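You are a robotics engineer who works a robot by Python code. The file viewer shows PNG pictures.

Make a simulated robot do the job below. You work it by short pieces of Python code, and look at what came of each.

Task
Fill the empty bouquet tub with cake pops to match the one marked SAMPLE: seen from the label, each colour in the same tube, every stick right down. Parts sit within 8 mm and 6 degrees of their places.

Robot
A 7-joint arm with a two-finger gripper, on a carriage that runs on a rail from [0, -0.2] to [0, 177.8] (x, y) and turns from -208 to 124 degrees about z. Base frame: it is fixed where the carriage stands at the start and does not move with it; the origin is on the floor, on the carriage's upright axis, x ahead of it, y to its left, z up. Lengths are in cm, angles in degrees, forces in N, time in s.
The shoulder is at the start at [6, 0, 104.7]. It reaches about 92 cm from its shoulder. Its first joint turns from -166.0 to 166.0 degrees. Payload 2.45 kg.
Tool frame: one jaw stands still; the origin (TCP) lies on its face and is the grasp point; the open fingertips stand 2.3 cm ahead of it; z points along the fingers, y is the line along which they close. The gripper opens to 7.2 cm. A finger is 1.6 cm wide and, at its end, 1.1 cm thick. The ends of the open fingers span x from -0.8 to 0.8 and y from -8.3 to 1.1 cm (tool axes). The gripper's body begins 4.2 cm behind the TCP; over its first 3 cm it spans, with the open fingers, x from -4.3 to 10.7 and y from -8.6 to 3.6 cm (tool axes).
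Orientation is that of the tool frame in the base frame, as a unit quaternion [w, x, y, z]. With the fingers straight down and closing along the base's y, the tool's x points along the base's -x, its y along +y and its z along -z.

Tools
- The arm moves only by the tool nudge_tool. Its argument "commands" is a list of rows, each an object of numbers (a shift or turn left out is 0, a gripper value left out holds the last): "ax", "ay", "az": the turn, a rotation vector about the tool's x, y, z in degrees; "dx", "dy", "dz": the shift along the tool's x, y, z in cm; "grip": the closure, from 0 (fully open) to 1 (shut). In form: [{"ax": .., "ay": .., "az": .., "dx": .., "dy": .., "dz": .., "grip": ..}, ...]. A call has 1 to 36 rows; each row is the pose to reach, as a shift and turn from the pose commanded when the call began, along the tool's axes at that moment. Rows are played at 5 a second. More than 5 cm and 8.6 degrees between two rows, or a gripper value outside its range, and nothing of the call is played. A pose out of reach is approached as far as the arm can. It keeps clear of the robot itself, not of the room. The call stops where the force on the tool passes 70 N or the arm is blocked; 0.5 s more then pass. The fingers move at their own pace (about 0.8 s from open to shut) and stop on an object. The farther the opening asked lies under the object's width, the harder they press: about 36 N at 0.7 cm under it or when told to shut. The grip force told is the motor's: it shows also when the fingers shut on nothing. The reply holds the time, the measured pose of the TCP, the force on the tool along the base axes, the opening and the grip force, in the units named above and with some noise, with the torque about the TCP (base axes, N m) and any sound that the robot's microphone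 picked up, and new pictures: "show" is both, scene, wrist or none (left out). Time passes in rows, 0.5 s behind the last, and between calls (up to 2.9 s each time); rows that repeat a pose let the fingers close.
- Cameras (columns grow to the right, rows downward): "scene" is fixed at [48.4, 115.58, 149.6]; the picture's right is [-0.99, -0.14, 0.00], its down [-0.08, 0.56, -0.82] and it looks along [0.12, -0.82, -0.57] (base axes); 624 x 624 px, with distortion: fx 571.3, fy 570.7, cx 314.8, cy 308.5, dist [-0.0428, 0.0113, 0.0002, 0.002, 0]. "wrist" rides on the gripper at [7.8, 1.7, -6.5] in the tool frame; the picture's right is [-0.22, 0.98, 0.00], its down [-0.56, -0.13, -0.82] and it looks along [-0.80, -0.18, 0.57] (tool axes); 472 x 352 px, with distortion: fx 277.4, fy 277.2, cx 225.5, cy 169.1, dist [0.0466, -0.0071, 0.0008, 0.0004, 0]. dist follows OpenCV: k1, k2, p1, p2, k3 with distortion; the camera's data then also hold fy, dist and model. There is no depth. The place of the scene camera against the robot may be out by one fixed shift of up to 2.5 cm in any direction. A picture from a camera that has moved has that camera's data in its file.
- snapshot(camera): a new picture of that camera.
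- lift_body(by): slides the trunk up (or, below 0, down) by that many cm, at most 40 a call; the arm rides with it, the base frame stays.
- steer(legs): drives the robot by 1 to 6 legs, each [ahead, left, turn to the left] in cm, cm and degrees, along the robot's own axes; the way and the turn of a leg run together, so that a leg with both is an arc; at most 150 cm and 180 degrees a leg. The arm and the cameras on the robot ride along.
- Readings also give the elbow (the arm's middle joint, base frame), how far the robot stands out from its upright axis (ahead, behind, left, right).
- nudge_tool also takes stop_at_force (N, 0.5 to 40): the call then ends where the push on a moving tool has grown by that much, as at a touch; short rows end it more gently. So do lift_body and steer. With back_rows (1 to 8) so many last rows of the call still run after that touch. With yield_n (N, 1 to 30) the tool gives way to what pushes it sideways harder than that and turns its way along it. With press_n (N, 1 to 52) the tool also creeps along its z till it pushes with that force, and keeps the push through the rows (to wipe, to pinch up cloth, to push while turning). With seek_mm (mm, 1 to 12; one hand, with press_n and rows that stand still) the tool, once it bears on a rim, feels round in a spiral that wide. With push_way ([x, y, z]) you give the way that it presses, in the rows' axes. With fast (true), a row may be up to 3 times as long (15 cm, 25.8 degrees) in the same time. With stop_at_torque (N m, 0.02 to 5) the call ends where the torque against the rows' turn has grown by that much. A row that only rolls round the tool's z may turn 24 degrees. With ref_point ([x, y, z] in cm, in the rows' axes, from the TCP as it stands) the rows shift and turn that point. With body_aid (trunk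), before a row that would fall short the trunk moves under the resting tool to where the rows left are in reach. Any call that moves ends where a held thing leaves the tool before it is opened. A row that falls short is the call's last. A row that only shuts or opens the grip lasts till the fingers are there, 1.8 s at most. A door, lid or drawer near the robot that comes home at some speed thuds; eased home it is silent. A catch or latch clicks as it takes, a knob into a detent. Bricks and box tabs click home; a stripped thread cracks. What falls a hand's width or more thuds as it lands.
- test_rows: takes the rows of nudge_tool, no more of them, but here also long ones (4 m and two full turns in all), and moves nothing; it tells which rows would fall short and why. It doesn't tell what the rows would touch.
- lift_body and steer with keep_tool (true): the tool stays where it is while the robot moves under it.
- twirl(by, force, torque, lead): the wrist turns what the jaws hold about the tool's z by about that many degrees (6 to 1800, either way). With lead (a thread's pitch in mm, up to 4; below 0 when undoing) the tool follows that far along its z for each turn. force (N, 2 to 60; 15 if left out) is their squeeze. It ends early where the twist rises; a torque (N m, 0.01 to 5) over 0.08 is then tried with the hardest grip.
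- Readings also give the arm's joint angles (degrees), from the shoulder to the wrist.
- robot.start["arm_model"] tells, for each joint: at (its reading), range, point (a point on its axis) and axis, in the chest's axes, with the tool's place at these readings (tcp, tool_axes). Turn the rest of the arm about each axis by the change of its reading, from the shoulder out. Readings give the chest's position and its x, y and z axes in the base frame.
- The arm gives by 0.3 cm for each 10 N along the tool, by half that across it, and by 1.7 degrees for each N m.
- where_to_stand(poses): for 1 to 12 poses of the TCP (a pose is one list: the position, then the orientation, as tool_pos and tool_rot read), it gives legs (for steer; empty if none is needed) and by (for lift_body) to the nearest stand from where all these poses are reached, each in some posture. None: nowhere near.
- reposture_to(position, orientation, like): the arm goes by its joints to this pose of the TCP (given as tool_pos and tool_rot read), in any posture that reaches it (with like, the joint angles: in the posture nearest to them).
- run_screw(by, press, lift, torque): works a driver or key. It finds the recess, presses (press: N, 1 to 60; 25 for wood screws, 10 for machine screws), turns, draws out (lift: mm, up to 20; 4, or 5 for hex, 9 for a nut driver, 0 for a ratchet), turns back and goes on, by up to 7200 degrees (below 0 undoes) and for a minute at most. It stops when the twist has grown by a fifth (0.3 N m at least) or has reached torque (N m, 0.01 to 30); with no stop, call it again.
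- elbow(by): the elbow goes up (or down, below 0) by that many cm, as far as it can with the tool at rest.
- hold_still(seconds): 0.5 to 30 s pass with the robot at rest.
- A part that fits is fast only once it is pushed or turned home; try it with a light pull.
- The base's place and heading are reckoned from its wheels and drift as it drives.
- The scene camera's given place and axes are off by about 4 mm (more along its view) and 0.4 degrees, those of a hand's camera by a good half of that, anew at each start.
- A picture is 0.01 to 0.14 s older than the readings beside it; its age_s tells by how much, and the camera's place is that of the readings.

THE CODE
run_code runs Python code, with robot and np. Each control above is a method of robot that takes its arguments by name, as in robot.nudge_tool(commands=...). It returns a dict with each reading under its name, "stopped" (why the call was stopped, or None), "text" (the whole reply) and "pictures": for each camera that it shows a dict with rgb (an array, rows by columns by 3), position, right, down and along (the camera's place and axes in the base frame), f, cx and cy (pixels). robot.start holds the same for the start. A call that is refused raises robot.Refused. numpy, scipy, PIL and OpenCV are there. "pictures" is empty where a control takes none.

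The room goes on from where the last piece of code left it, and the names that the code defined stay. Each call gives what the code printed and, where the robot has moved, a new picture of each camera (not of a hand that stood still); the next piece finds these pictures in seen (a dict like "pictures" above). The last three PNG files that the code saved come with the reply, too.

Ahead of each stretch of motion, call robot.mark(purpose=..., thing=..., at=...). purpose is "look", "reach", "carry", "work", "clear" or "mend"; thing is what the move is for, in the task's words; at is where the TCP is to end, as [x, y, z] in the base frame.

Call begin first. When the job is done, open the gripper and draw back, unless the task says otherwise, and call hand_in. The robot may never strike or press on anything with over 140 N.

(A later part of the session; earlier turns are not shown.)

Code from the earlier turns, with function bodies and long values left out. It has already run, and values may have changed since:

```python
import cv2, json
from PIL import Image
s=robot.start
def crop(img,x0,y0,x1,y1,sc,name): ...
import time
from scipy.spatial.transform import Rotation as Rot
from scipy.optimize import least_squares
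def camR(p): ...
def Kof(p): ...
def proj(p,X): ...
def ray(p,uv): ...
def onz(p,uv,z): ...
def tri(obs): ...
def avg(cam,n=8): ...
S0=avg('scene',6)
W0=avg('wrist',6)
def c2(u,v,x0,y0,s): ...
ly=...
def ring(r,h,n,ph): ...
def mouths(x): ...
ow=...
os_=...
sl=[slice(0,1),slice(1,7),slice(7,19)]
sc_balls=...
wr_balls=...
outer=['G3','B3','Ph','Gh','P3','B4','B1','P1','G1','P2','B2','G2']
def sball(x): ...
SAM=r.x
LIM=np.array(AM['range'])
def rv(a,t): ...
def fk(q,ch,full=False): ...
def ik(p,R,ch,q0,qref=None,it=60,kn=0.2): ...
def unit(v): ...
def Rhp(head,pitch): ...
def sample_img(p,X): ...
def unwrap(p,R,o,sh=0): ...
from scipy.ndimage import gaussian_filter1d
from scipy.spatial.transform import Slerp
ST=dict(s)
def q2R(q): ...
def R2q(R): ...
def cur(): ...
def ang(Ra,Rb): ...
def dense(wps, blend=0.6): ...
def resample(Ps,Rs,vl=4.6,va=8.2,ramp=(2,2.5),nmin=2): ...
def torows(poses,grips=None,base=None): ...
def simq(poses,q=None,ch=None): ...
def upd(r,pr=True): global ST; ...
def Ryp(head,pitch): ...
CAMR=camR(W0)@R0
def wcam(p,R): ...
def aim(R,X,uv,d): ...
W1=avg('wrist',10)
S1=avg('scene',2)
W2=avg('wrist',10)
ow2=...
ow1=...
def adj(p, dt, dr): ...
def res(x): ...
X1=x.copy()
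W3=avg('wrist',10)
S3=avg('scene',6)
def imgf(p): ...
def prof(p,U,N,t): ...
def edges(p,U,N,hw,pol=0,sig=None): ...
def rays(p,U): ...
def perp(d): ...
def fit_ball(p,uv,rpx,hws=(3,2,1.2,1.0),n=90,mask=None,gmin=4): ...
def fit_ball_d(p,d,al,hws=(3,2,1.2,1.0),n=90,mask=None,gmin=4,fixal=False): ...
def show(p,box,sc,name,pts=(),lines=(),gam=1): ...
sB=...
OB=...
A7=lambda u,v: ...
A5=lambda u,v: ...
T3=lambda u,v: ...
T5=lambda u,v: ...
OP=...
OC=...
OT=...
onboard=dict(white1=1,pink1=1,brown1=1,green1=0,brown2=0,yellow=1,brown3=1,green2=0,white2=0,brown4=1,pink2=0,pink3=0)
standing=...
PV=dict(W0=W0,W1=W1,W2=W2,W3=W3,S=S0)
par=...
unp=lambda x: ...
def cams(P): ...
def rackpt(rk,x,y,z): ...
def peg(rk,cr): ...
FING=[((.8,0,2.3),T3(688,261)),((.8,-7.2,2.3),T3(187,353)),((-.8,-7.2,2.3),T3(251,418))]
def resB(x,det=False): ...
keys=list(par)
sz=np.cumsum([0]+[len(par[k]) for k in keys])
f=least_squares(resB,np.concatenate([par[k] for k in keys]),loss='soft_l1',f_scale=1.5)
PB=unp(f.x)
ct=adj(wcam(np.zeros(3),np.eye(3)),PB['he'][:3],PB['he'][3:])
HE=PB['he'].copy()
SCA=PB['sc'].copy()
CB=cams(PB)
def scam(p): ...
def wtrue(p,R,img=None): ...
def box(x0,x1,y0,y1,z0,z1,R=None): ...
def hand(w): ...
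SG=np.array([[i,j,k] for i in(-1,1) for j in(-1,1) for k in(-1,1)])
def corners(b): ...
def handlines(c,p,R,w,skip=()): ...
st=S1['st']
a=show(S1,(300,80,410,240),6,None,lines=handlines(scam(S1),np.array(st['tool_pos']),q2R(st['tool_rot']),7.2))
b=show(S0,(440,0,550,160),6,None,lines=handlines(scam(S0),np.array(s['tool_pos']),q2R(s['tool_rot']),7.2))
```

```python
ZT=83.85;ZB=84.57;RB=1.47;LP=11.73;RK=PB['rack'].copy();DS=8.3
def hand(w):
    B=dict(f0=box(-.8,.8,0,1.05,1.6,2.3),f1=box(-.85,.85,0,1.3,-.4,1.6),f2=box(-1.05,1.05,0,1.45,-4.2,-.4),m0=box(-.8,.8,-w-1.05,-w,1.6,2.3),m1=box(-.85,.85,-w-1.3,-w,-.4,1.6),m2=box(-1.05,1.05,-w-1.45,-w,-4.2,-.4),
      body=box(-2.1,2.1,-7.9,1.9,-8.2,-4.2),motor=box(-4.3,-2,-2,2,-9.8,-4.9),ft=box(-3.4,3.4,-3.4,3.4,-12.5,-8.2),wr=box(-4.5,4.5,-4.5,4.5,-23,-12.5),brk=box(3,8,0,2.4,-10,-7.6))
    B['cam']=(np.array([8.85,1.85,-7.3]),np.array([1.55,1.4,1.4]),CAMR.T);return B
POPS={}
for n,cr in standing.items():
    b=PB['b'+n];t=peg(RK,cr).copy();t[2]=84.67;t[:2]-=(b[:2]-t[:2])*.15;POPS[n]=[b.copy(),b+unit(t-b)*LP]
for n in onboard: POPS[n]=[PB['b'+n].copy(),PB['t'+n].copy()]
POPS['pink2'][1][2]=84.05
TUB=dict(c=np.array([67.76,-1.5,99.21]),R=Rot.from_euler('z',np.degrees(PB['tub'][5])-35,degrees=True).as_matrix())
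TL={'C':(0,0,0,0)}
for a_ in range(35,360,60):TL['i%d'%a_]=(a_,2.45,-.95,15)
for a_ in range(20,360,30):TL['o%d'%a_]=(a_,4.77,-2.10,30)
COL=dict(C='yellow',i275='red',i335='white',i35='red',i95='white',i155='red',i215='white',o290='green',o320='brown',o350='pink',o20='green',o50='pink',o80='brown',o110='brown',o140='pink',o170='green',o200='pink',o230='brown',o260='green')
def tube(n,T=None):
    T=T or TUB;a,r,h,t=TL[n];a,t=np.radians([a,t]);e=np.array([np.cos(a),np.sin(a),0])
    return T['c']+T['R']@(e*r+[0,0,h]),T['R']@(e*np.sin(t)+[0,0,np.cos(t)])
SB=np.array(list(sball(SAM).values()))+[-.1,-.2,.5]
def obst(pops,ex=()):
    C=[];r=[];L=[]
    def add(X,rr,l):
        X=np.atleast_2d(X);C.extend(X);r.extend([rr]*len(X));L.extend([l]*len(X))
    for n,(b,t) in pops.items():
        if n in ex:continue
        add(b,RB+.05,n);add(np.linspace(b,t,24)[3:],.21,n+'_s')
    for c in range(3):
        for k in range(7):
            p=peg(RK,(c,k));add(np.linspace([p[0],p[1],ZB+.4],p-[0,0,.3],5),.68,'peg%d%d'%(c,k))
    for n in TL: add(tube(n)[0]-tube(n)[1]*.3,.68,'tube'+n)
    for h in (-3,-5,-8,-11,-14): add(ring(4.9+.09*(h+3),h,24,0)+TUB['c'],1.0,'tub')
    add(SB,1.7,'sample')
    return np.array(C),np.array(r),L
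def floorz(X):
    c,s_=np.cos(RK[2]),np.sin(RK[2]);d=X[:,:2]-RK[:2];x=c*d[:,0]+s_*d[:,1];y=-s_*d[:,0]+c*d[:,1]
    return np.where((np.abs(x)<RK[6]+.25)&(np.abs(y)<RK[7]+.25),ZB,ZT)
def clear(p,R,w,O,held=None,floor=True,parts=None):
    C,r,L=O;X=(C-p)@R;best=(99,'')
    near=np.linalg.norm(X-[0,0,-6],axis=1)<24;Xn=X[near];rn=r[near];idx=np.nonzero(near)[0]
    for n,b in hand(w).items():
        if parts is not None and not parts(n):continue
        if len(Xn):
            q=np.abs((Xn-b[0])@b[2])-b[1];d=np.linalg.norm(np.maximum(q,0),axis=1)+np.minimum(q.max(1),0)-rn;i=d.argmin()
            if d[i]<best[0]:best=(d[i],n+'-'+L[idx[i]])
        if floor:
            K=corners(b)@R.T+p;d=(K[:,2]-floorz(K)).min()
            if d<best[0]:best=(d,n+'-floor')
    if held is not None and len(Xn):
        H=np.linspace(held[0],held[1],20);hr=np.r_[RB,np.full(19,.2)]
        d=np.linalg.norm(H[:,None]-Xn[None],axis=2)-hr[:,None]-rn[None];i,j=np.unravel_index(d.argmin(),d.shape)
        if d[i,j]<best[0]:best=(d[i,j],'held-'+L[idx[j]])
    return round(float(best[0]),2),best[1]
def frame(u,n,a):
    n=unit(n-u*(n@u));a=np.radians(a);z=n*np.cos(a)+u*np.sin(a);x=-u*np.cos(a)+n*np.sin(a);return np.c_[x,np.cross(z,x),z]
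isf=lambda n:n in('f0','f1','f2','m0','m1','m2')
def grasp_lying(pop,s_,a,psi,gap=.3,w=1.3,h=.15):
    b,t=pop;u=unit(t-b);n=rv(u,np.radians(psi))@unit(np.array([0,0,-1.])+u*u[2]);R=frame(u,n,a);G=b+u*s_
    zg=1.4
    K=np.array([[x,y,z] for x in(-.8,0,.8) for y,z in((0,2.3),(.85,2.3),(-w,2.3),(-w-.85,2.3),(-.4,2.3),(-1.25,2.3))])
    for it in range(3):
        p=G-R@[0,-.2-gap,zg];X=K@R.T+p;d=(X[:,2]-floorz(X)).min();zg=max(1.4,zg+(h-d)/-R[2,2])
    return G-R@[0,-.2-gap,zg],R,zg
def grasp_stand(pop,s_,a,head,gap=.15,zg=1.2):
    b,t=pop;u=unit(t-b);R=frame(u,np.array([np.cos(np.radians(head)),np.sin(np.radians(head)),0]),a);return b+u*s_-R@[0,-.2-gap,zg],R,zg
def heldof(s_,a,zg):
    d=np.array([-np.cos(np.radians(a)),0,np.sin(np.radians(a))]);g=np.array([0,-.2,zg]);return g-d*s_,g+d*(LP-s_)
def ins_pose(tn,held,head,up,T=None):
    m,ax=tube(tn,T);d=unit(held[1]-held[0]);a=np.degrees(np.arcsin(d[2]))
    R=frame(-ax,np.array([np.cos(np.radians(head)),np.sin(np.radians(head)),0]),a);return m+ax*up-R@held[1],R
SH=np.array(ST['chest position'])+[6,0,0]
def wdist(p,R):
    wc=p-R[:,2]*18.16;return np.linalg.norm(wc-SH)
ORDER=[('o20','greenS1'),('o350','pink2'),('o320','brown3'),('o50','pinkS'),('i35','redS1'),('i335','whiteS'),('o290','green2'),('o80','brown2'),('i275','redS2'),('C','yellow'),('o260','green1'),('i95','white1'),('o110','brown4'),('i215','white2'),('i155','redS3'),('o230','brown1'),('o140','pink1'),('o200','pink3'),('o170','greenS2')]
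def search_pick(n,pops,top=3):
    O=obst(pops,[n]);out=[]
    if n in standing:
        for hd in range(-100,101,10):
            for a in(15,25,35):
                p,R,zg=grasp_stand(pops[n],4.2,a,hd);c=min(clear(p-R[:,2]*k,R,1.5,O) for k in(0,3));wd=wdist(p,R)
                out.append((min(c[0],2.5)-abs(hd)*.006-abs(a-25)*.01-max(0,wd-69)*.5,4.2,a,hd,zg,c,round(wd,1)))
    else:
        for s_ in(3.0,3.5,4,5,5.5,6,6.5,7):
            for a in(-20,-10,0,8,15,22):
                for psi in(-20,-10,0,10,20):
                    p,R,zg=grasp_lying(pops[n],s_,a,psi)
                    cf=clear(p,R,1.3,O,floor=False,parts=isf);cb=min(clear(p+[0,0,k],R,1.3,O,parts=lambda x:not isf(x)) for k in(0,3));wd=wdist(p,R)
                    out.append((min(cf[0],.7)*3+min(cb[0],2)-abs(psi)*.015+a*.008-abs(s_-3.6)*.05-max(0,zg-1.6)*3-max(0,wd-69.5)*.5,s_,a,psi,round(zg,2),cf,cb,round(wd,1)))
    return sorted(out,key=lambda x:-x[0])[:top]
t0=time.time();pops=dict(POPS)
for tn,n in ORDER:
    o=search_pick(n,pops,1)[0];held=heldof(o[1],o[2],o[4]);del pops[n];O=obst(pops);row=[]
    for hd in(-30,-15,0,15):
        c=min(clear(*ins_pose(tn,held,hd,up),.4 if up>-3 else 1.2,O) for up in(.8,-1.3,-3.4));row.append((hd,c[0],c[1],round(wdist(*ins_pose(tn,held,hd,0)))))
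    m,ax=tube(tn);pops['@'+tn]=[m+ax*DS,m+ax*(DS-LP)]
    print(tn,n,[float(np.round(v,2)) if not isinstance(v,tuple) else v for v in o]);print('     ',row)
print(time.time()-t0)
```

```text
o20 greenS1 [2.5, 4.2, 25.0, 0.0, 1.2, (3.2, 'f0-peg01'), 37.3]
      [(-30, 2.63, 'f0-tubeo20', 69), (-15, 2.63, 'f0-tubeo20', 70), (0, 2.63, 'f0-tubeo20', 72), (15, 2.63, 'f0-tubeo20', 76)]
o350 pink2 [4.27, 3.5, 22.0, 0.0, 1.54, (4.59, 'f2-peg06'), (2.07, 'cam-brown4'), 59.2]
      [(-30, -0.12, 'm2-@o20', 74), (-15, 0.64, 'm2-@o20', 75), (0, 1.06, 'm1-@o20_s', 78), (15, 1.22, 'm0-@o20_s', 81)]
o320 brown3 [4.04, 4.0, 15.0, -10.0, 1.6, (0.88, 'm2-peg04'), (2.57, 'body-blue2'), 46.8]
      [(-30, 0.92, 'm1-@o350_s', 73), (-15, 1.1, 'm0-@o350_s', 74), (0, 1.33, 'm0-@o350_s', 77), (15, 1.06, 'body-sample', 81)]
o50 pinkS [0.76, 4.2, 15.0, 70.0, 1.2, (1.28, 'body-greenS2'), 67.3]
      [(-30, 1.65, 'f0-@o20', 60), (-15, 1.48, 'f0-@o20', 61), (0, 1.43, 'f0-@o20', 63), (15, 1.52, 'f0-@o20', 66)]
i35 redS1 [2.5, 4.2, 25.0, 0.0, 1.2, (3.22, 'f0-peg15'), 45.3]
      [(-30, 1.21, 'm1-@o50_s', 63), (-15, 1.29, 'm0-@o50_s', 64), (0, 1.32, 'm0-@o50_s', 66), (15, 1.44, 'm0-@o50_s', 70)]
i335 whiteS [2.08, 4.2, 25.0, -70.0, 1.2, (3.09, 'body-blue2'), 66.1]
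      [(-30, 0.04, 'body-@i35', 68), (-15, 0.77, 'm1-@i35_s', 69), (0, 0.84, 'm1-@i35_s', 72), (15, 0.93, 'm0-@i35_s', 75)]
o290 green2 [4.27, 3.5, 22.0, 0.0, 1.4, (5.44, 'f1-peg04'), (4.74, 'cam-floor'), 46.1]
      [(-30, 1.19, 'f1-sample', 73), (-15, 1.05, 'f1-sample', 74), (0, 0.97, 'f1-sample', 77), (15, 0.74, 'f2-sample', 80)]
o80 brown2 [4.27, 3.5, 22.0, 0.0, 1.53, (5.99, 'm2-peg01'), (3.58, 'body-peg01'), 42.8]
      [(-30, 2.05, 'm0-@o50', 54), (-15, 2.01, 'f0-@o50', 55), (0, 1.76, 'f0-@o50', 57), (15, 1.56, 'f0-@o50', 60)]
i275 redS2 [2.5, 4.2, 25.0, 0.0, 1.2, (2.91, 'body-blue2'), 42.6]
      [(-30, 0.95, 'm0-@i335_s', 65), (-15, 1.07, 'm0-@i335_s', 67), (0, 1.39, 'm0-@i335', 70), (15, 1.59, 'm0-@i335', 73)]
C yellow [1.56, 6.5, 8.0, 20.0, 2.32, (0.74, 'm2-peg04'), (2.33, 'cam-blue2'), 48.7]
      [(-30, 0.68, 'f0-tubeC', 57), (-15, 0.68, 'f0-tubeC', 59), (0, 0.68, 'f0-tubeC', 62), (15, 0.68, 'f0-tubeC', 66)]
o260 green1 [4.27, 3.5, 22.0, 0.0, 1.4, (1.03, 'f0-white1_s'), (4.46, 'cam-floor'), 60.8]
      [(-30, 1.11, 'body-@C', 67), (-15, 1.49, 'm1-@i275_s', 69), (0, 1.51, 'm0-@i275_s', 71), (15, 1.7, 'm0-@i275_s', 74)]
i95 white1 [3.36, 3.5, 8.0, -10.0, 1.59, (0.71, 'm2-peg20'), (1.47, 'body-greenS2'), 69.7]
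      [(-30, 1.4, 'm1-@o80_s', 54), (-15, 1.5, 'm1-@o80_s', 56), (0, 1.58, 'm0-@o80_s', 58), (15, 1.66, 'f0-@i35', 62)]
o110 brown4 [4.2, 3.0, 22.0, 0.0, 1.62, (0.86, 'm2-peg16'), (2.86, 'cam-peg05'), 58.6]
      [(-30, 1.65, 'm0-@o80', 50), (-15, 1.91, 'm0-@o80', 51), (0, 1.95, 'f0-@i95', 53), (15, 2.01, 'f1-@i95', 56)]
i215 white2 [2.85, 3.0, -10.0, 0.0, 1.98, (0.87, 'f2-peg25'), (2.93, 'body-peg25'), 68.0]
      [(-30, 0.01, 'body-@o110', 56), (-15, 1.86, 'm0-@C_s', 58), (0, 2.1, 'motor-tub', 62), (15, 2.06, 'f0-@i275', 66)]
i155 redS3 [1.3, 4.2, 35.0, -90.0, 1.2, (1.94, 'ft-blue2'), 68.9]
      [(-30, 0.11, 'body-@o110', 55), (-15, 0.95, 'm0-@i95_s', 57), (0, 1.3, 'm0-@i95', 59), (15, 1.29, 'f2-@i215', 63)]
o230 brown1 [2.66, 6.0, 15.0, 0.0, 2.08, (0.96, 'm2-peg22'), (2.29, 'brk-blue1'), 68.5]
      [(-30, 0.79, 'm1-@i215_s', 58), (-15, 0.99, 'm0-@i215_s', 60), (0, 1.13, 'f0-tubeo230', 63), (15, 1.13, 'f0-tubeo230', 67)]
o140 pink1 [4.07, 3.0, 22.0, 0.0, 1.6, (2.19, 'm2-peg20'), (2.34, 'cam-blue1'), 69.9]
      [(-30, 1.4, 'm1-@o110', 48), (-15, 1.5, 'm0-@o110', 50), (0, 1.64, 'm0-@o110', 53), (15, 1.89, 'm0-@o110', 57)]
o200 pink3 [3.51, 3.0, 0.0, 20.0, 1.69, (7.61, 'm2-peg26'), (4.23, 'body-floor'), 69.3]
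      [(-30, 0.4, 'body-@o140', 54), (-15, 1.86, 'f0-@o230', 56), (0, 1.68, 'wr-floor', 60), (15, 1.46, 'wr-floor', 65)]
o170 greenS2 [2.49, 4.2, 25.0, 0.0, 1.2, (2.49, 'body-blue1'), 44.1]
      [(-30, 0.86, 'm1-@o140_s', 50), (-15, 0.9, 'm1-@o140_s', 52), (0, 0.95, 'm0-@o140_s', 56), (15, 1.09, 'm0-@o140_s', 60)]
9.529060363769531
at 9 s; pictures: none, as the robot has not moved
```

```python
def res(x):
    B=sball(x);r=[]
    for n,u in sc_balls.items(): r+=list(proj(CB['S'],B[n])[0]-c2(*u,220,100,7))
    for n,u in wr_balls.items(): r+=list(proj(CB['W0'],B[n])[0]-c2(*u,140,60,5))
    for n,u in dict(G2=(1180,888),B2=(1247,845),R1=(1343,956)).items(): r+=list((proj(CB['W1'],B[n])[0]-T3(*u))/3)
    return np.array(r)
f=least_squares(res,SAM[:11]);SAM2=f.x;print(SAM2,np.sqrt(np.mean(f.fun**2)));SBd=sball(SAM2);SB=np.array(list(SBd.values()))
Rs=Rot.from_rotvec(SAM2[3:6]).as_matrix()
for n,u in (('B2',(1279,648)),('P2',(1350,626))):
    k=outer.index(n);a_=SAM2[10]+k*np.pi/6
    g=least_squares(lambda D:proj(CB['W1'],SAM2[:3]+Rs@[4.77*np.cos(a_),4.77*np.sin(a_),-D[0]-2.1])[0]-T3(*u),[8.]);print(n,'centre ball above centre mouth',g.x,g.fun)
PEGPTS=np.vstack([ring(.5,h,8,0)+[*peg(RK,(c,k))[:2],0] for c in range(3) for k in range(7) for h in np.linspace(ZB+.3,RK[5]-.17,5)]);PEGL=['peg%d%d'%(c,k) for c in range(3) for k in range(7) for _ in range(40)]
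def obst(pops,ex=(),extube=None):
    C=list(PEGPTS);r=[.2]*len(C);L=list(PEGL)
    def add(X,rr,l):
        X=np.atleast_2d(X);C.extend(X);r.extend([rr]*len(X));L.extend([l]*len(X))
    for n,(b,t) in pops.items():
        if n in ex:continue
        add(b,RB+.05,n);add(np.linspace(b,t,24)[3:],.21,n+'_s')
    for n in TL:
        if n!=extube:add(tube(n)[0]-tube(n)[1]*.4,.66,'tube'+n)
    for h in (-3.4,-5,-8,-11,-14): add(ring(4.9+.09*(h+3),h,24,0)+TUB['c'],1.0,'tub')
    add(SB,1.6,'sample')
    for b in SB: add(np.linspace(b,SAM2[:3]-Rs[:,2]*18,12)[1:7],.25,'sample_s')
    add(ring(5,0,16,0)@Rs.T+SAM2[:3]-Rs[:,2]*11.5,1.1,'sampletub')
    return np.array(C),np.array(r),L
PLAN=[('o320','brown3',(4,5,-8)),('o350','pink3',(3.3,0,18)),('o290','greenS1',(4.2,5,0)),('o20','greenS2',(4.2,10,0)),('i335','whiteS',(4.2,15,-90)),('o50','pinkS',(4.2,20,40)),('i35','redS1',(4.2,20,0)),('i275','redS3',(4.2,25,-90)),('o260','green1',(3.5,15,0)),('C','yellow',(6.2,10,3)),('o80','brown2',(3.5,18,0)),('i95','white2',(3.0,0,0)),('i215','white1',(3.6,8,-8)),('o110','brown4',(3.2,18,0)),('i155','redS2',(4.2,25,0)),('o230','brown1',(5.5,15,0)),('o200','pink2',(3.5,22,0)),('o140','pink1',(3.3,22,0)),('o170','green2',(3.5,22,0))]
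def grasp(n,g,pops,**k): return (grasp_stand if n in standing else grasp_lying)(pops[n],*g,**k)
def evalplan(PLAN,pops,hds=(-25,-15,-5)):
    pops=dict(pops)
    for tn,n,g in PLAN:
        p,R,zg=grasp(n,g,pops);O=obst(pops,[n]);held=heldof(g[0],g[1],zg)
        cf=clear(p,R,1.3,O,floor=False,parts=isf);cb=min(clear(p+[0,0,k],R,1.3,O,parts=lambda x:not isf(x)) for k in(0,3,6))
        del pops[n];O=obst(pops);row=[]
        for hd in hds:
            c=min(clear(*ins_pose(tn,held,hd,up),.4 if up>-3 else 1.1,O) for up in(.8,-1.3,-3.4));row.append((hd,c[0],c[1],round(float(wdist(*ins_pose(tn,held,hd,0))),1)))
        m,ax=tube(tn);pops['@'+tn]=[m+ax*DS,m+ax*(DS-LP)]
        print(tn,n,g,'zg %.2f'%zg,cf,cb,'wd %.1f'%wdist(p,R));print('      ',row)
evalplan(PLAN,POPS)
```

```text
[ 74.46 -22.53 109.5    0.52   0.04  -2.99   4.52  -1.11   9.05  -3.18   0.27] 0.3283334310801132
B2 centre ball above centre mouth [8.82] [-0.19  0.07]
P2 centre ball above centre mouth [8.79] [ 0.71 -0.33]
o320 brown3 (4, 5, -8) zg 1.50 (1.04, 'm1-peg04') (2.38, 'body-blue2') wd 48.2
       [(-25, 1.84, 'motor-tubeC', 70.7), (-15, 2.2, 'motor-tubeC', 72.0), (-5, 2.32, 'motor-tubei215', 73.9)]
o350 pink3 (3.3, 0, 18) zg 1.65 (4.77, 'm2-brown4_s') (3.28, 'body-brown4_s') wd 69.8
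       [(-25, 1.57, 'f1-@o320', 68.2), (-15, 1.52, 'f1-@o320', 69.4), (-5, 1.22, 'f2-@o320', 71.4)]
o290 greenS1 (4.2, 5, 0) zg 1.20 (3.78, 'f1-peg01') (2.21, 'motor-brown2') wd 36.7
       [(-25, 1.02, 'm0-@o320_s', 68.7), (-15, 1.22, 'm0-@o320_s', 70.0), (-5, 1.38, 'f1-sample', 71.7)]
o20 greenS2 (4.2, 10, 0) zg 1.20 (3.24, 'm2-blue1') (1.68, 'motor-peg01') wd 43.1
       [(-25, 1.44, 'f0-@o350', 65.4), (-15, 1.51, 'f0-@o350', 66.2), (-5, 1.53, 'f1-@o350', 67.8)]
i335 whiteS (4.2, 15, -90) zg 1.20 (3.64, 'f0-peg24') (2.16, 'motor-peg25') wd 72.6
       [(-25, 1.85, 'f0-@o320', 65.6), (-15, 1.76, 'f0-@o320', 66.8), (-5, 1.75, 'f0-@o320', 68.6)]
o50 pinkS (4.2, 20, 40) zg 1.20 (3.56, 'f0-peg21') (2.08, 'body-blue1') wd 57.9
       [(-25, 1.55, 'f0-@o20', 60.8), (-15, 1.46, 'f0-@o20', 61.3), (-5, 1.41, 'f0-@o20', 62.5)]
i35 redS1 (4.2, 20, 0) zg 1.20 (3.57, 'f0-peg15') (2.94, 'motor-peg05') wd 44.8
       [(-25, 1.3, 'm1-@o50_s', 61.8), (-15, 1.37, 'm1-@o50_s', 62.7), (-5, 1.33, 'm0-@o50_s', 64.3)]
i275 redS3 (4.2, 25, -90) zg 1.20 (3.47, 'f0-peg23') (1.98, 'ft-blue2') wd 69.5
       [(-25, 1.06, 'm0-@i335_s', 65.7), (-15, 1.13, 'm0-@i335_s', 66.9), (-5, 1.34, 'm0-@i335_s', 68.5)]
o260 green1 (3.5, 15, 0) zg 1.40 (1.11, 'f0-white1_s') (5.5, 'body-peg00') wd 60.4
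       [(-25, 1.45, 'm1-@i275_s', 65.8), (-15, 1.52, 'm1-@i275_s', 67.0), (-5, 1.54, 'm0-@i275_s', 68.6)]
C yellow (6.2, 10, 3) zg 1.84 (0.19, 'm2-peg04') (0.58, 'cam-blue2') wd 53.3
       [(-25, 1.04, 'f0-tubeC', 57.8), (-15, 1.04, 'f0-tubeC', 59.1), (-5, 1.04, 'f0-tubeC', 61.1)]
o80 brown2 (3.5, 18, 0) zg 1.49 (5.99, 'm2-peg01') (3.58, 'body-peg01') wd 43.1
       [(-25, 2.05, 'f0-@o50', 54.0), (-15, 1.99, 'f0-@o50', 54.6), (-5, 1.84, 'f0-@o50', 55.7)]
i95 white2 (3.0, 0, 0) zg 1.85 (1.25, 'f2-peg25') (3.63, 'body-peg25') wd 71.3
       [(-25, 1.51, 'm1-@o80', 54.4), (-15, 1.62, 'm1-@o80', 55.5), (-5, 1.73, 'm0-@o80', 57.3)]
i215 white1 (3.6, 8, -8) zg 1.56 (0.73, 'm2-peg20') (4.01, 'body-peg20') wd 69.3
       [(-25, 1.35, 'm0-@C_s', 56.7), (-15, 1.56, 'm0-@C_s', 58.2), (-5, 1.84, 'm0-@C_s', 60.3)]
o110 brown4 (3.2, 18, 0) zg 1.60 (0.94, 'm2-peg16') (3.44, 'body-peg16') wd 59.8
       [(-25, 1.74, 'm0-@o80', 50.0), (-15, 1.92, 'm0-@o80', 50.9), (-5, 1.94, 'f0-@i95', 52.3)]
i155 redS2 (4.2, 25, 0) zg 1.20 (3.18, 'm2-blue2') (2.91, 'body-blue2') wd 42.6
       [(-25, 0.78, 'body-@o110', 54.2), (-15, 1.1, 'm0-@i95_s', 55.5), (-5, 1.3, 'm0-@i95_s', 57.4)]
o230 brown1 (5.5, 15, 0) zg 1.99 (0.47, 'm2-peg22') (2.28, 'cam-blue1') wd 68.0
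       [(-25, 1.08, 'm1-@i215_s', 58.5), (-15, 1.18, 'm0-@i215_s', 59.9), (-5, 1.31, 'm0-@i215_s', 61.9)]
o200 pink2 (3.5, 22, 0) zg 1.54 (4.56, 'f2-peg06') (2.58, 'cam-peg16') wd 59.2
       [(-25, 1.67, 'f0-@o230', 53.9), (-15, 1.54, 'f0-@o230', 55.4), (-5, 1.48, 'f0-@o230', 57.7)]
o140 pink1 (3.3, 22, 0) zg 1.64 (2.24, 'm2-peg20') (2.38, 'cam-blue1') wd 70.1
       [(-25, 1.53, 'm0-@o110', 48.8), (-15, 1.53, 'm0-@o110', 50.2), (-5, 1.6, 'm0-@o110', 52.1)]
o170 green2 (3.5, 22, 0) zg 1.40 (5.45, 'f1-peg04') (4.74, 'cam-floor') wd 46.1
       [(-25, 1.13, 'm1-@o140_s', 50.4), (-15, 1.23, 'm1-@o140_s', 52.1), (-5, 1.26, 'm0-@o140_s', 54.4)]
at 9 s; pictures: none, as the robot has not moved
```

```python
DS=8.83;TG=dict(r1=2.45,h1=-.95,r2=4.77,h2=-2.10,ri=.43,ro=.62,Rr=5.6,rr=.25,hr=-3.0,t1=13.7,t2=28.5)
def setTL():
    for a_ in range(35,360,60):TL['i%d'%a_]=(a_,TG['r1'],TG['h1'],TG['t1'])
    for a_ in range(20,360,30):TL['o%d'%a_]=(a_,TG['r2'],TG['h2'],TG['t2'])
setTL()
def handmask(c,p,R,w,wrist,dil=3):
    m=np.zeros(c['rgb'].shape[:2],np.uint8)
    for n,b in hand(w).items():
        if wrist and not isf(n):continue
        U=proj(c,corners(b)@R.T+p);cv2.fillConvexPoly(m,cv2.convexHull(np.round(U).astype(np.int32)),1)
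    if wrist:cv2.fillConvexPoly(m,np.array([[0,259],[320,232],[352,252],[382,352],[0,352]]),1)
    return cv2.dilate(m,np.ones((2*dil+1,2*dil+1),np.uint8))>0
def inmask(m,U): return m[np.clip(U[:,1].round().astype(int),0,m.shape[0]-1),np.clip(U[:,0].round().astype(int),0,m.shape[1]-1)]
def occl(c,X,caps,mar=.08):
    # caps: list of (a,b,r); true where the sight line to X passes through a capsule
    o=c['position'];out=np.zeros(len(X),bool);D=X-o;Ln=np.linalg.norm(D,axis=1);D=D/Ln[:,None]
    for a,b,r in caps:
        n=max(1,int(np.linalg.norm(b-a)/(r*.8)));S=np.linspace(a,b,n)-o;t=D@S.T
        d2=(S**2).sum(1)[None]-t*t;out|=((d2<(r+mar)**2)&(t<Ln[:,None]-r*.3)&(t>0)).any(1)
    return out
def popcaps(pops,ex=()):
    L=[]
    for n,(b,t) in pops.items():
        if n not in ex:L+=[(b,b,RB+.05),(b,t,.22)]
    return L
TH=np.arange(20)*2*np.pi/20
def tubpts(T,G=None,campos=None):
    # edge points in world: X, outward step dX, polarity, owner
    G=G or TG;X=[];dX=[];pol=[];own=[]
    for k,(n,(a,r,h,t)) in enumerate(TL.items()):
        if n[0]=='i':r,h=G['r1'],G['h1']
        if n[0]=='o':r,h=G['r2'],G['h2']
        a,t=np.radians([a,t]);e=np.array([np.cos(a),np.sin(a),0]);m=e*r+[0,0,h];e1=e*np.cos(t)-[0,0,np.sin(t)];e2=np.array([-e[1],e[0],0])
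        E=np.outer(np.cos(TH),e1)+np.outer(np.sin(TH),e2);Tn=-np.outer(np.sin(TH),e1)+np.outer(np.cos(TH),e2)
        for rad,pl in((G['ri'],1),(G['ro'],-1)):X.append(m+E*rad);dX.append(np.c_[E,Tn]);pol+=[pl]*20;own+=[k]*20
    X=np.vstack(X)@T['R'].T+T['c'];dX=np.vstack(dX);E=dX[:,:3]@T['R'].T;Tn=dX[:,3:]@T['R'].T
    Er=ring(1,0,120,0)@T['R'].T;Cr=T['c']+Er*G['Rr']+T['R'][:,2]*G['hr'];Tr=np.cross(T['R'][:,2],Er);Nn=np.cross(Tr,Cr-campos);Nn/=np.linalg.norm(Nn,axis=1)[:,None];Nn*=np.sign((Nn*Er).sum(1))[:,None]
    return np.vstack([X,Cr+Nn*G['rr']]),np.vstack([E,Nn]),np.vstack([Tn,Tr]),np.r_[pol,np.zeros(120)],np.r_[own,np.full(120,-1)]
def tub_meas(c,T,hw,mask=None,caps=(),G=None,mouth=True):
    X,E,Tn,pol,own=tubpts(T,G,c['position']);U=proj(c,X);t=proj(c,X+Tn*.02)-U;N=np.c_[t[:,1],-t[:,0]];N/=np.linalg.norm(N,axis=1)[:,None]
    e=proj(c,X+E*.02)-U;N*=np.sign((N*e).sum(1))[:,None];ok=((X-c['position'])@camR(c)[2]>2)
    if mask is not None:ok&=~inmask(mask,U)
    ok&=~occl(c,X,caps);names=list(TL)
    for k,n in enumerate(names):
        m,ax=tube(n,T);ok[own==k]&=(unit(c['position']-m)@ax>.3)and mouth
        o=own!=k;ok[o]&=~occl(c,X[o],[(m-ax*.3,m-ax*3,.6)],0.03)
    Cr=ring(TG['Rr'],TG['hr'],90,0)@T['R'].T+T['c'];o=own>=0;ok[o]&=~occl(c,X[o],[(x,x,.3) for x in Cr],0.)
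    # rim: only where it stands against the table, not against the tub's own wall
    o=own<0;d=X[o]-c['position'];d/=np.linalg.norm(d,axis=1)[:,None];Y=X[o]+d*1.5;ok[o]&=np.linalg.norm((Y-T['c'])[:,:2],axis=1)>TG['Rr']-.55
    off=np.zeros(len(X));g=np.zeros(len(X))
    for pl in(1,-1,0):
        i=ok&(pol==pl)
        if i.any():off[i],g[i]=edges(c,U[i],N[i],hw,pl)
    ok&=g>3.5
    return dict(i=np.nonzero(ok)[0],E=(U+N*off[:,None])[ok],N=N[ok],w=np.minimum(1,g[ok]/10))
def tub_res(c,T,m,G=None): return ((proj(c,tubpts(T,G,c['position'])[0][m['i']])-m['E'])*m['N']).sum(1)*m['w']
for k in CB: imgf(CB[k])
GK=['r1','h1','r2','h2','ri','ro','Rr','rr','hr'];x=np.r_[[TG[k] for k in GK],np.zeros(12)]
hm=handmask(wtrue(np.zeros(3),np.eye(3),W1),np.zeros(3),np.eye(3),7.2,True)
def mk(x): return dict(zip(GK,x[:9])),[adj(CB[n],x[9+6*i:12+6*i],x[12+6*i:15+6*i]) for i,n in enumerate(('W1','W2'))]
for hw in(4,2.5,1.5,1.2,1):
    G,cs=mk(x);TG.update(G);setTL();ms=[tub_meas(c,TUB,hw,hm) for c in cs]
    def res(x):
        G,cs=mk(x);return np.r_[np.concatenate([tub_res(c,TUB,m,G) for c,m in zip(cs,ms)]),x[9:]/np.tile([.07]*3+[.13]*3,2)*1.]
    f=least_squares(res,x,loss='cauchy',f_scale=max(.3,hw*.25));x=f.x
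print(dict(zip(GK,x[:9].round(3))),x[9:],np.median(np.abs(f.fun)),len(f.fun));G,cs=mk(x);TG.update(G);setTL()
show(cs[1],(260,15,472,215),5,'a.png',[ms[1]['E']]);show(cs[0],(255,20,440,190),6,'b.png',[ms[0]['E']]);
c=CB['S'];m=tub_meas(c,TUB,1.2);show(c,(270,188,340,238),14,'c.png',[m['E'],proj(c,[tube(n)[0] for n in TL])]);
```

```text
{'r1': np.float64(2.458), 'h1': np.float64(-0.937), 'r2': np.float64(4.795), 'h2': np.float64(-2.101), 'ri': np.float64(0.425), 'ro': np.float64(0.605), 'Rr': np.float64(5.518), 'rr': np.float64(0.316), 'hr': np.float64(-3.14)} [-0.01 -0.07  0.04 -0.11  0.06 -0.02 -0.08  0.01 -0.    0.03  0.23 -0.03] 0.11020891411220694 1344
at 9 s; pictures: a.png, b.png, c.png
```

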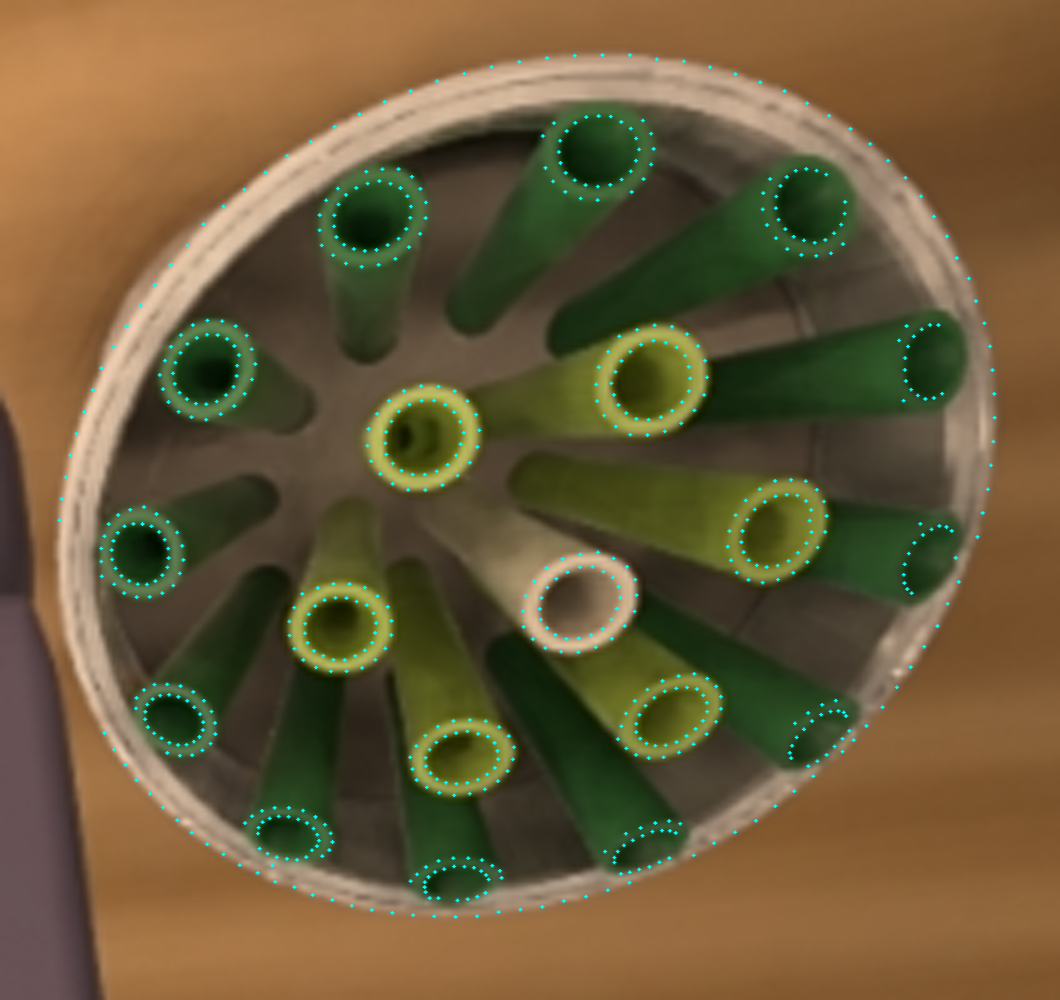

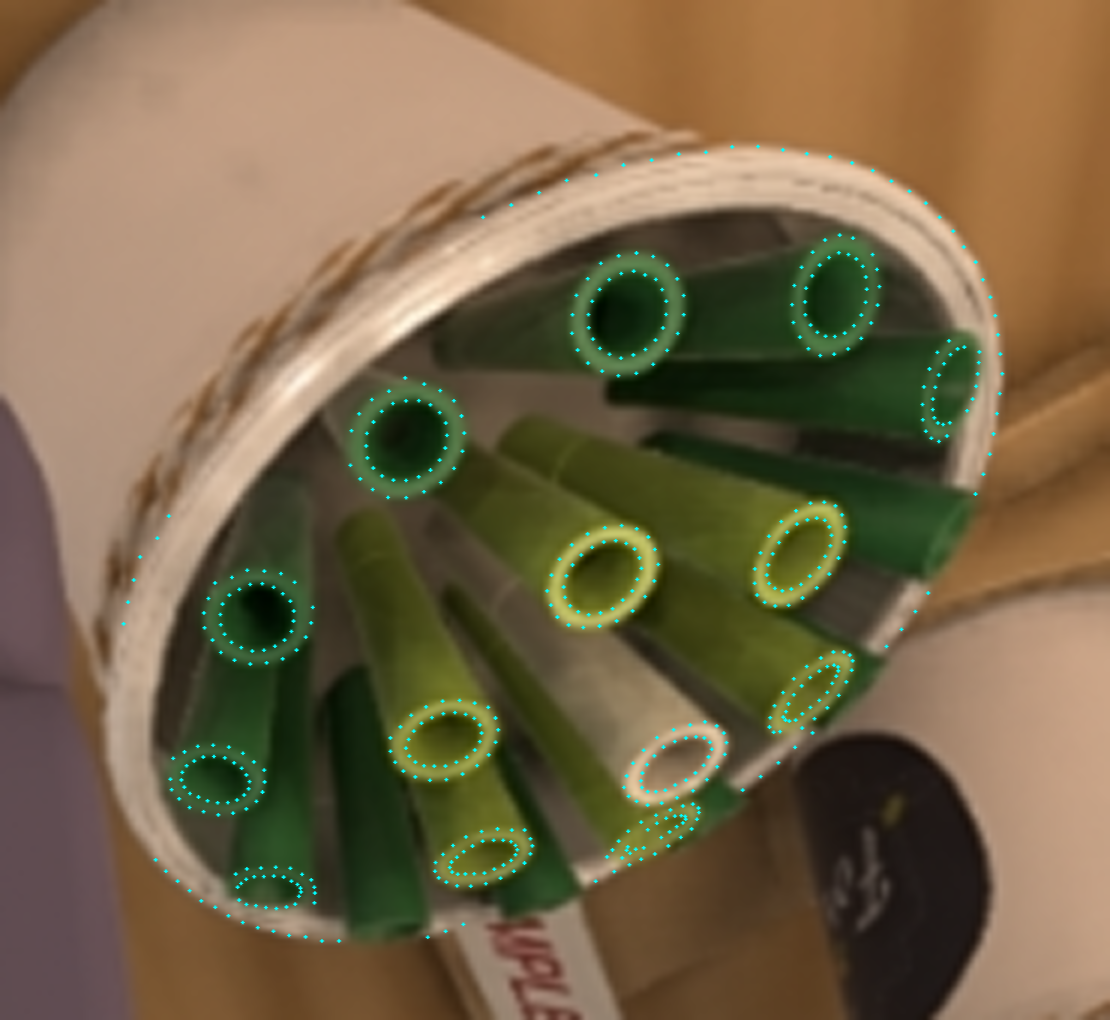

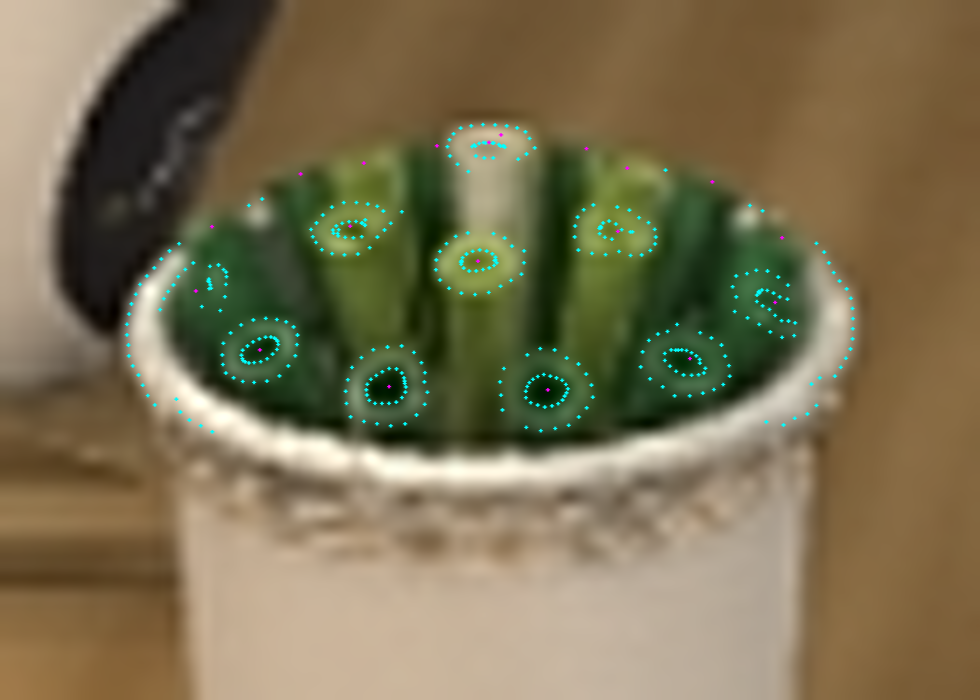

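```python
TG['t1']=14;TG['t2']=29;setTL()
def stick_meas(c,b,u,ss,hw,mask=None,caps=(),rs=.2):
    X=b+np.outer(ss,u);U=proj(c,X);t=proj(c,X+u*.05)-U;N=np.c_[t[:,1],-t[:,0]];N/=np.linalg.norm(N,axis=1)[:,None];Tn=np.c_[-N[:,1],N[:,0]]
    v=X-c['position'];e=np.cross(v,u);e/=np.linalg.norm(e,axis=1)[:,None];h=np.abs(((proj(c,X+e*rs)-U)*N).sum(1))
    H,Wd=c['rgb'].shape[:2];ok=(U[:,0]>4)&(U[:,0]<Wd-5)&(U[:,1]>4)&(U[:,1]<H-5)&~occl(c,X,list(caps)+[(b,b,RB)],.3)
    if mask is not None:ok&=~inmask(mask,U+N*h[:,None])&~inmask(mask,U-N*h[:,None])
    tt=np.arange(-hw-h.max()-4,hw+h.max()+4,.125);Pf=np.mean([prof(c,U+Tn*k,N,tt) for k in(-.8,0,.8)],0)@np.array([.1,.3,.6])
    G=gaussian_filter1d(Pf,4,axis=1,order=1,mode='nearest')*8;o=np.arange(-hw,hw+.01,.0625);E=[];I=[];Wd_=[]
    for i in np.nonzero(ok)[0]:
        hh=max(h[i],1.05);gl=np.interp(o-hh,tt,G[i]);gr=-np.interp(o+hh,tt,G[i])
        sc=np.sqrt(np.maximum(gl,0)*np.maximum(gr,0))+.1*(gl+gr);k=(sc*np.exp(-.5*(o/hw/1.3)**2)).argmax()
        if sc[k]<3 or k in(0,len(o)-1):continue
        m=o[k];win=max(.9,.3*hh)
        l=np.abs(tt-(m-hh))<win;r=np.abs(tt-(m+hh))<win;tl=tt[l][G[i][l].argmax()];tr=tt[r][G[i][r].argmin()]
        E.append(U[i]+N[i]*(tl+tr)/2);I.append(i);Wd_.append((tr-tl)/2/h[i]*rs)
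    return dict(s=ss[I],E=np.array(E).reshape(-1,2),D=rays(c,E)@camR(c).T if E else np.zeros((0,3)),r=np.array(Wd_))
def stick_res(c,b,u,m):
    n=unit(np.cross(b-c['position'],u));return (m['D']@camR(c))@n*c['f']
def ball_meas(c,b,hw,mask=None,caps=(),n=72,rb=None):
    v=b-c['position'];dd=np.linalg.norm(v);d=v/dd;al=np.arcsin((rb or RB)/dd);a1,a2=perp(d);th=np.arange(n)*2*np.pi/n;e=np.outer(np.cos(th),a1)+np.outer(np.sin(th),a2)
    X=c['position']+(d*np.cos(al)+e*np.sin(al))*dd;U=proj(c,X);N=proj(c,X+e*.02)-U;N/=np.linalg.norm(N,axis=1)[:,None]
    o,g=edges(c,np.clip(U,-500,1500),N,hw);ok=(g>3)&~occl(c,X,caps,.15)&((X-c['position'])@camR(c)[2]>.5*dd)
    if mask is not None:ok&=~inmask(mask,U)
    E=(U+N*o[:,None])[ok];return dict(E=E,D=rays(c,E)@camR(c).T if len(E) else np.zeros((0,3)))
def ball_res(c,b,m,rb):
    v=b-c['position'];dd=np.linalg.norm(v);return (np.arccos(np.clip((m['D']@camR(c))@(v/dd),-1,1))-np.arcsin(rb/dd))*c['f']
def rob(r,s_): r=np.asarray(r)/s_;return np.sign(r)*np.sqrt(np.log1p(r*r))
# ---- paths
def ikstep(p,R,ch,q):
    q=np.array(q,float)
    for i in range(5):
        pp,RR,pts,axs=fk(q,ch,True);M=R@RR.T;e=np.r_[p-pp,10*np.array([M[2,1]-M[1,2],M[0,2]-M[2,0],M[1,0]-M[0,1]])]
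        if np.abs(e).max()<.01:break
        J=np.vstack([np.cross(axs,pp-pts).T,axs.T*20]);q=q+np.degrees(J.T@np.linalg.solve(J@J.T+.3*np.eye(6),e))
    return q,np.abs(e).max()
def simq(poses,q=None):
    q=np.array(ST['joint angles'] if q is None else q,float);out=[q];em=0
    for p,R in poses:
        q,e=ikstep(p,R,CH,q);out.append(q);em=max(em,e)
    return np.array(out),em
CH=np.array([-.03,44.1,104.6]);SH=CH+[6,0,0]
def minrot(a,b):
    c=np.cross(a,b);n=np.linalg.norm(c);return np.eye(3) if n<1e-9 else rv(c/n,np.arctan2(n,a@b))
def mid_poses(A,B,ctrl,k,bump,sh=(0,1),n=14):
    t=np.linspace(0,1,n+1);za,zb=A[1][:,2],B[1][:,2];zc=unit(za+zb+ctrl);tr=np.clip((t-sh[0])/(sh[1]-sh[0]),0,1)
    Z=[unit((1-x)**2*za+2*x*(1-x)*zc*(1+.3*np.linalg.norm(ctrl))+x*x*zb) for x in tr];Rs=[A[1]]
    for i in range(n):Rs.append(minrot(Z[i],Z[i+1])@Rs[-1])
    M=Rs[-1].T@B[1];tw=np.arctan2(M[1,0],M[0,0])+2*np.pi*k
    return [(A[0]+(B[0]-A[0])*x+np.array(bump)*4*x*(1-x),R@rv([0,0,1],tw*y)) for x,y,R in zip(t,tr,Rs)],abs(tw)
def pathclear(poses,ws,O,held,i0=0,i1=None):
    best=(99,'',0);pp=poses[i0:i1];ww=ws[i0:i1]
    for i in range(len(pp)):
        L=[pp[i]]
        if i+1<len(pp):L.append(((pp[i][0]+pp[i+1][0])/2,Slerp([0,1],Rot.from_matrix([pp[i][1],pp[i+1][1]]))(.5).as_matrix()))
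        for p,R in L:
            c=clear(p,R,ww[i],O,held)
            if c[0]<best[0]:best=(*c,i+i0)
    return best
def plan(start,dep,arr,O,w,held=None,q=None,need=1.8,verbose=True,ctrls=None):
    A=dep[-1] if dep else start;B=arr[0];cands=[];need=min(need,clear(*A,w,O,held)[0]-.15,clear(*B,w,O,held)[0]-.15)
    for ctrl in ctrls or([0,0,0],[0,0,-1],[0,.8,0],[0,0,-2.5],[0,1.6,0],[0,-.8,0],[0,1,-1],[0,-1,-1]):
        for k in(0,1,-1):
            mp,tw=mid_poses(A,B,np.array(ctrl,float),k,[0,0,3])
            if tw>np.radians(330):continue
            Q,e=simq(resample(*dense([start]+dep[:-1]+mp+arr[1:],0),ramp=(.5,.5)),q);mar=np.minimum(Q[1:]-LIM[:,0],LIM[:,1]-Q[1:]).min();dq=np.abs(np.diff(Q,axis=0))
            cands.append((len(Q)+max(0,12-mar)*1.5+e*20+np.maximum(0,dq.max(1)-14).sum()*.25+abs(Q[-1,2])*.04,ctrl,k))
    cands.sort(key=lambda x:x[0]);res_=[]
    for cost,ctrl,k in cands[:3]:
        if res_ and cost>min(r[0] for r in res_)+.5:break
        for bump in([0,0,0],[0,0,3],[-3,0,3],[0,0,6],[-5,0,6],[0,0,10],[-8,0,3],[-6,0,11]):
            mp,tw=mid_poses(A,B,np.array(ctrl,float),k,bump,n=20);c=pathclear(mp,[w]*len(mp),O,held)
            res_.append((cost+np.linalg.norm(bump)*.25+max(0,need-c[0])*30,ctrl,k,bump,c,mp))
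            if c[0]>=need:break
    _,ctrl,k,bump,c,mp=min(res_,key=lambda x:x[0])
    po=resample(*dense([start]+dep[:-1]+(mp if dep else mp[1:])+arr[1:],.35));Q,e=simq(po,q)
    if verbose:print('plan',ctrl,k,bump,'clear',c,'rows',len(po),'q',Q[-1].round(),'mar %.0f dq %.0f e %.2f min|q6| %.0f'%(np.minimum(Q-LIM[:,0],LIM[:,1]-Q).min(),np.abs(np.diff(Q,axis=0)).max(),e,np.abs(Q[:,5]).min()))
    return po,Q[-1]
def up(P,d): return (P[0]+np.array(d,float),P[1])
def tl(P,d): return (P[0]+P[1]@np.array(d,float),P[1])
PLAN=[('o320','brown3',(4,5,-8),-20),('o350','pink3',(3.3,0,18),-18),('o290','greenS1',(4.2,5,0),-15),('o20','greenS2',(4.2,10,0),-15),('i335','white2',(3.0,-3,0),-15),('o50','pinkS',(4.2,20,40),-15),('i35','redS1',(4.2,20,25),-15),('i275','redS2',(4.2,20,10),-10),('o260','green1',(3.5,15,0),-12),('C','yellow',(6.3,6,6),-10),('o80','brown2',(3.5,18,0),-10),('i95','whiteS',(4.2,25,-65),-10),('i215','white1',(3.6,8,-8),-10),('o110','brown4',(3.2,18,0),-10),('i155','redS3',(4.2,30,-90),-5),('o230','brown1',(5.6,15,0),-8),('o200','pink2',(3.5,22,0),-10),('o140','pink1',(3.3,22,0),-8),('o170','green2',(3.5,22,0),-8)]
def dryrun(PLAN,start,q,pops):
    pops=dict(pops);dep=[]
    for tn,n,g,hd in PLAN:
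        p,R,zg=grasp(n,g,pops);G=(p,R);held=heldof(g[0],g[1],zg);print('==',tn,n)
        arr=[tl(G,[0,0,-6.5]),tl(G,[0,0,-3])]
        po,q=plan(start,dep,arr,obst(pops),1.3,None,q);q=simq([G],q)[0][-1];del pops[n]
        dep=[up(G,[0,0,4.5])] if n in standing else [up(G,[0,0,5.5])]
        po,q=plan(G,dep,[ins_pose(tn,held,hd,3),ins_pose(tn,held,hd,.8)],obst(pops),.4,held,q)
        start=ins_pose(tn,held,hd,-2.9);q=simq([start],q)[0][-1];m,ax=tube(tn);pops['@'+tn]=[m+ax*DS,m+ax*(DS-LP)];dep=[tl(start,[0,.3,-5])]
t0=time.time();dryrun(PLAN[:10],cur(),ST['joint angles'],POPS);print(time.time()-t0)
```

```text
== o320 brown3
plan [0, 0, -2.5] -1 [0, 0, 3] clear (3.35, 'f0-blue2', 11) rows 36 q [  7.  42.  29. 111. -56.  36. -44.] mar 15 dq 7 e 0.00 min|q6| 32
plan [0, 1.6, 0] 1 [0, 0, 10] clear (1.95, 'held-sample', 20) rows 39 q [ 43.  65.   1.  39.  41.  37. 121.] mar 29 dq 9 e 0.00 min|q6| 33
== o350 pink3
plan [0, 1, -1] 0 [0, 0, 10] clear (3.1, 'm1-redS1', 16) rows 22 q [-25.  65.  -2.  53. -17.  53. 102.] mar 49 dq 9 e 0.01 min|q6| 25
plan [0, 0, -1] 0 [-6, 0, 11] clear (1.6, 'held-whiteS', 3) rows 22 q [ 41.  59.  11.  51.  36.  16. 117.] mar 46 dq 9 e 0.01 min|q6| 16
== o290 greenS1
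plan [0, -1, -1] 0 [0, 0, 0] clear (2.74, 'm0-greenS1', 18) rows 13 q [ 63.  73.  55. 139.   7. -88. 150.] mar 3 dq 12 e 0.01 min|q6| 2
plan [0, -1, -1] 0 [0, 0, 3] clear (-0.08, 'held-tubeC', 17) rows 14 q [ 64.  71.  49.  46.  17.  27. 121.] mar 13 dq 16 e 0.01 min|q6| 4
== o20 greenS2
plan [0, -1, -1] 0 [0, 0, 3] clear (2.76, 'f0-tubei155', 4) rows 14 q [ 60.  73.  61. 127.  13. -73. 141.] mar 15 dq 13 e 0.01 min|q6| 2
plan [0, 0, -1] 0 [0, 0, 0] clear (1.47, 'held-peg11', 0) rows 11 q [ 33.  54.  -0.  63.  44.   9. 108.] mar 25 dq 15 e 0.01 min|q6| 0
== i335 white2
plan [0, 0, 0] 0 [0, 0, 10] clear (-0.42, 'f1-whiteS', 18) rows 18 q [-27.  72. -43.  47.  19.  80. 161.] mar 11 dq 18 e 0.01 min|q6| 0
plan [0, 1, -1] 0 [0, 0, 6] clear (-0.51, 'f2-whiteS', 2) rows 19 q [ 38.  53.  -9.  71. 116.  44.  39.] mar 10 dq 15 e 0.01 min|q6| 39
== o50 pinkS
plan [0, 0, 0] 0 [0, 0, 0] clear (3.55, 'f0-pinkS', 20) rows 11 q [27. 55.  3. 92. 80. 70. 16.] mar 44 dq 8 e 0.01 min|q6| 48
plan [0, 0, 0] 0 [0, 0, 0] clear (1.48, 'held-peg21', 0) rows 11 q [ 15.  50. -27.  79. 124.  17.  33.] mar 40 dq 8 e 0.00 min|q6| 16
== i35 redS1
plan [0, 0, -1] 0 [-3, 0, 3] clear (2.51, 'f0-@o50', 0) rows 15 q [-18.  45. -14. 123. 138.  71.  -3.] mar 17 dq 10 e 0.01 min|q6| 24
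plan [0, 1, -1] 0 [-6, 0, 11] clear (0.7, 'held-blue2', 2) rows 18 q [ 26.  49. -21.  75.  98.  28.  59.] mar 24 dq 12 e 0.01 min|q6| 28
== i275 redS2
plan [0, 0.8, 0] 0 [0, 0, 0] clear (2.51, 'f0-@i35', 0) rows 14 q [ -1.  44.  -4. 128. 145.  75. -14.] mar 14 dq 8 e 0.00 min|q6| 30
plan [0, 1, -1] 0 [-6, 0, 11] clear (1.21, 'held-blue1', 2) rows 17 q [47. 55. -2. 62. 75. 47. 78.] mar 17 dq 15 e 0.01 min|q6| 42
== o260 green1
plan [0, 0.8, 0] -1 [0, 0, 0] clear (2.4, 'm0-tubeo140', 5) rows 36 q [  42.   55.   29.   81.  -27.   58. -106.] mar 62 dq 6 e 0.01 min|q6| 45
plan [0, 1.6, 0] 1 [-5, 0, 6] clear (1.8, 'm0-@i275', 18) rows 37 q [52. 60. -1. 58. 83. 55. 80.] mar 52 dq 7 e 0.00 min|q6| 54
== C yellow
plan [0, 0.8, 0] 0 [0, 0, 0] clear (2.4, 'cam-blue2', 19) rows 17 q [-28.  44. -28. 104.  19.  39. 102.] mar 35 dq 12 e 0.01 min|q6| 27
plan [0, 0.8, 0] 0 [-3, 0, 3] clear (1.58, 'held-blue2', 1) rows 16 q [ 54.  52.  15.  84. 115.  49.  13.] mar 33 dq 13 e 0.01 min|q6| 23
25.479360818862915
at 9 s; pictures: none, as the robot has not moved
```

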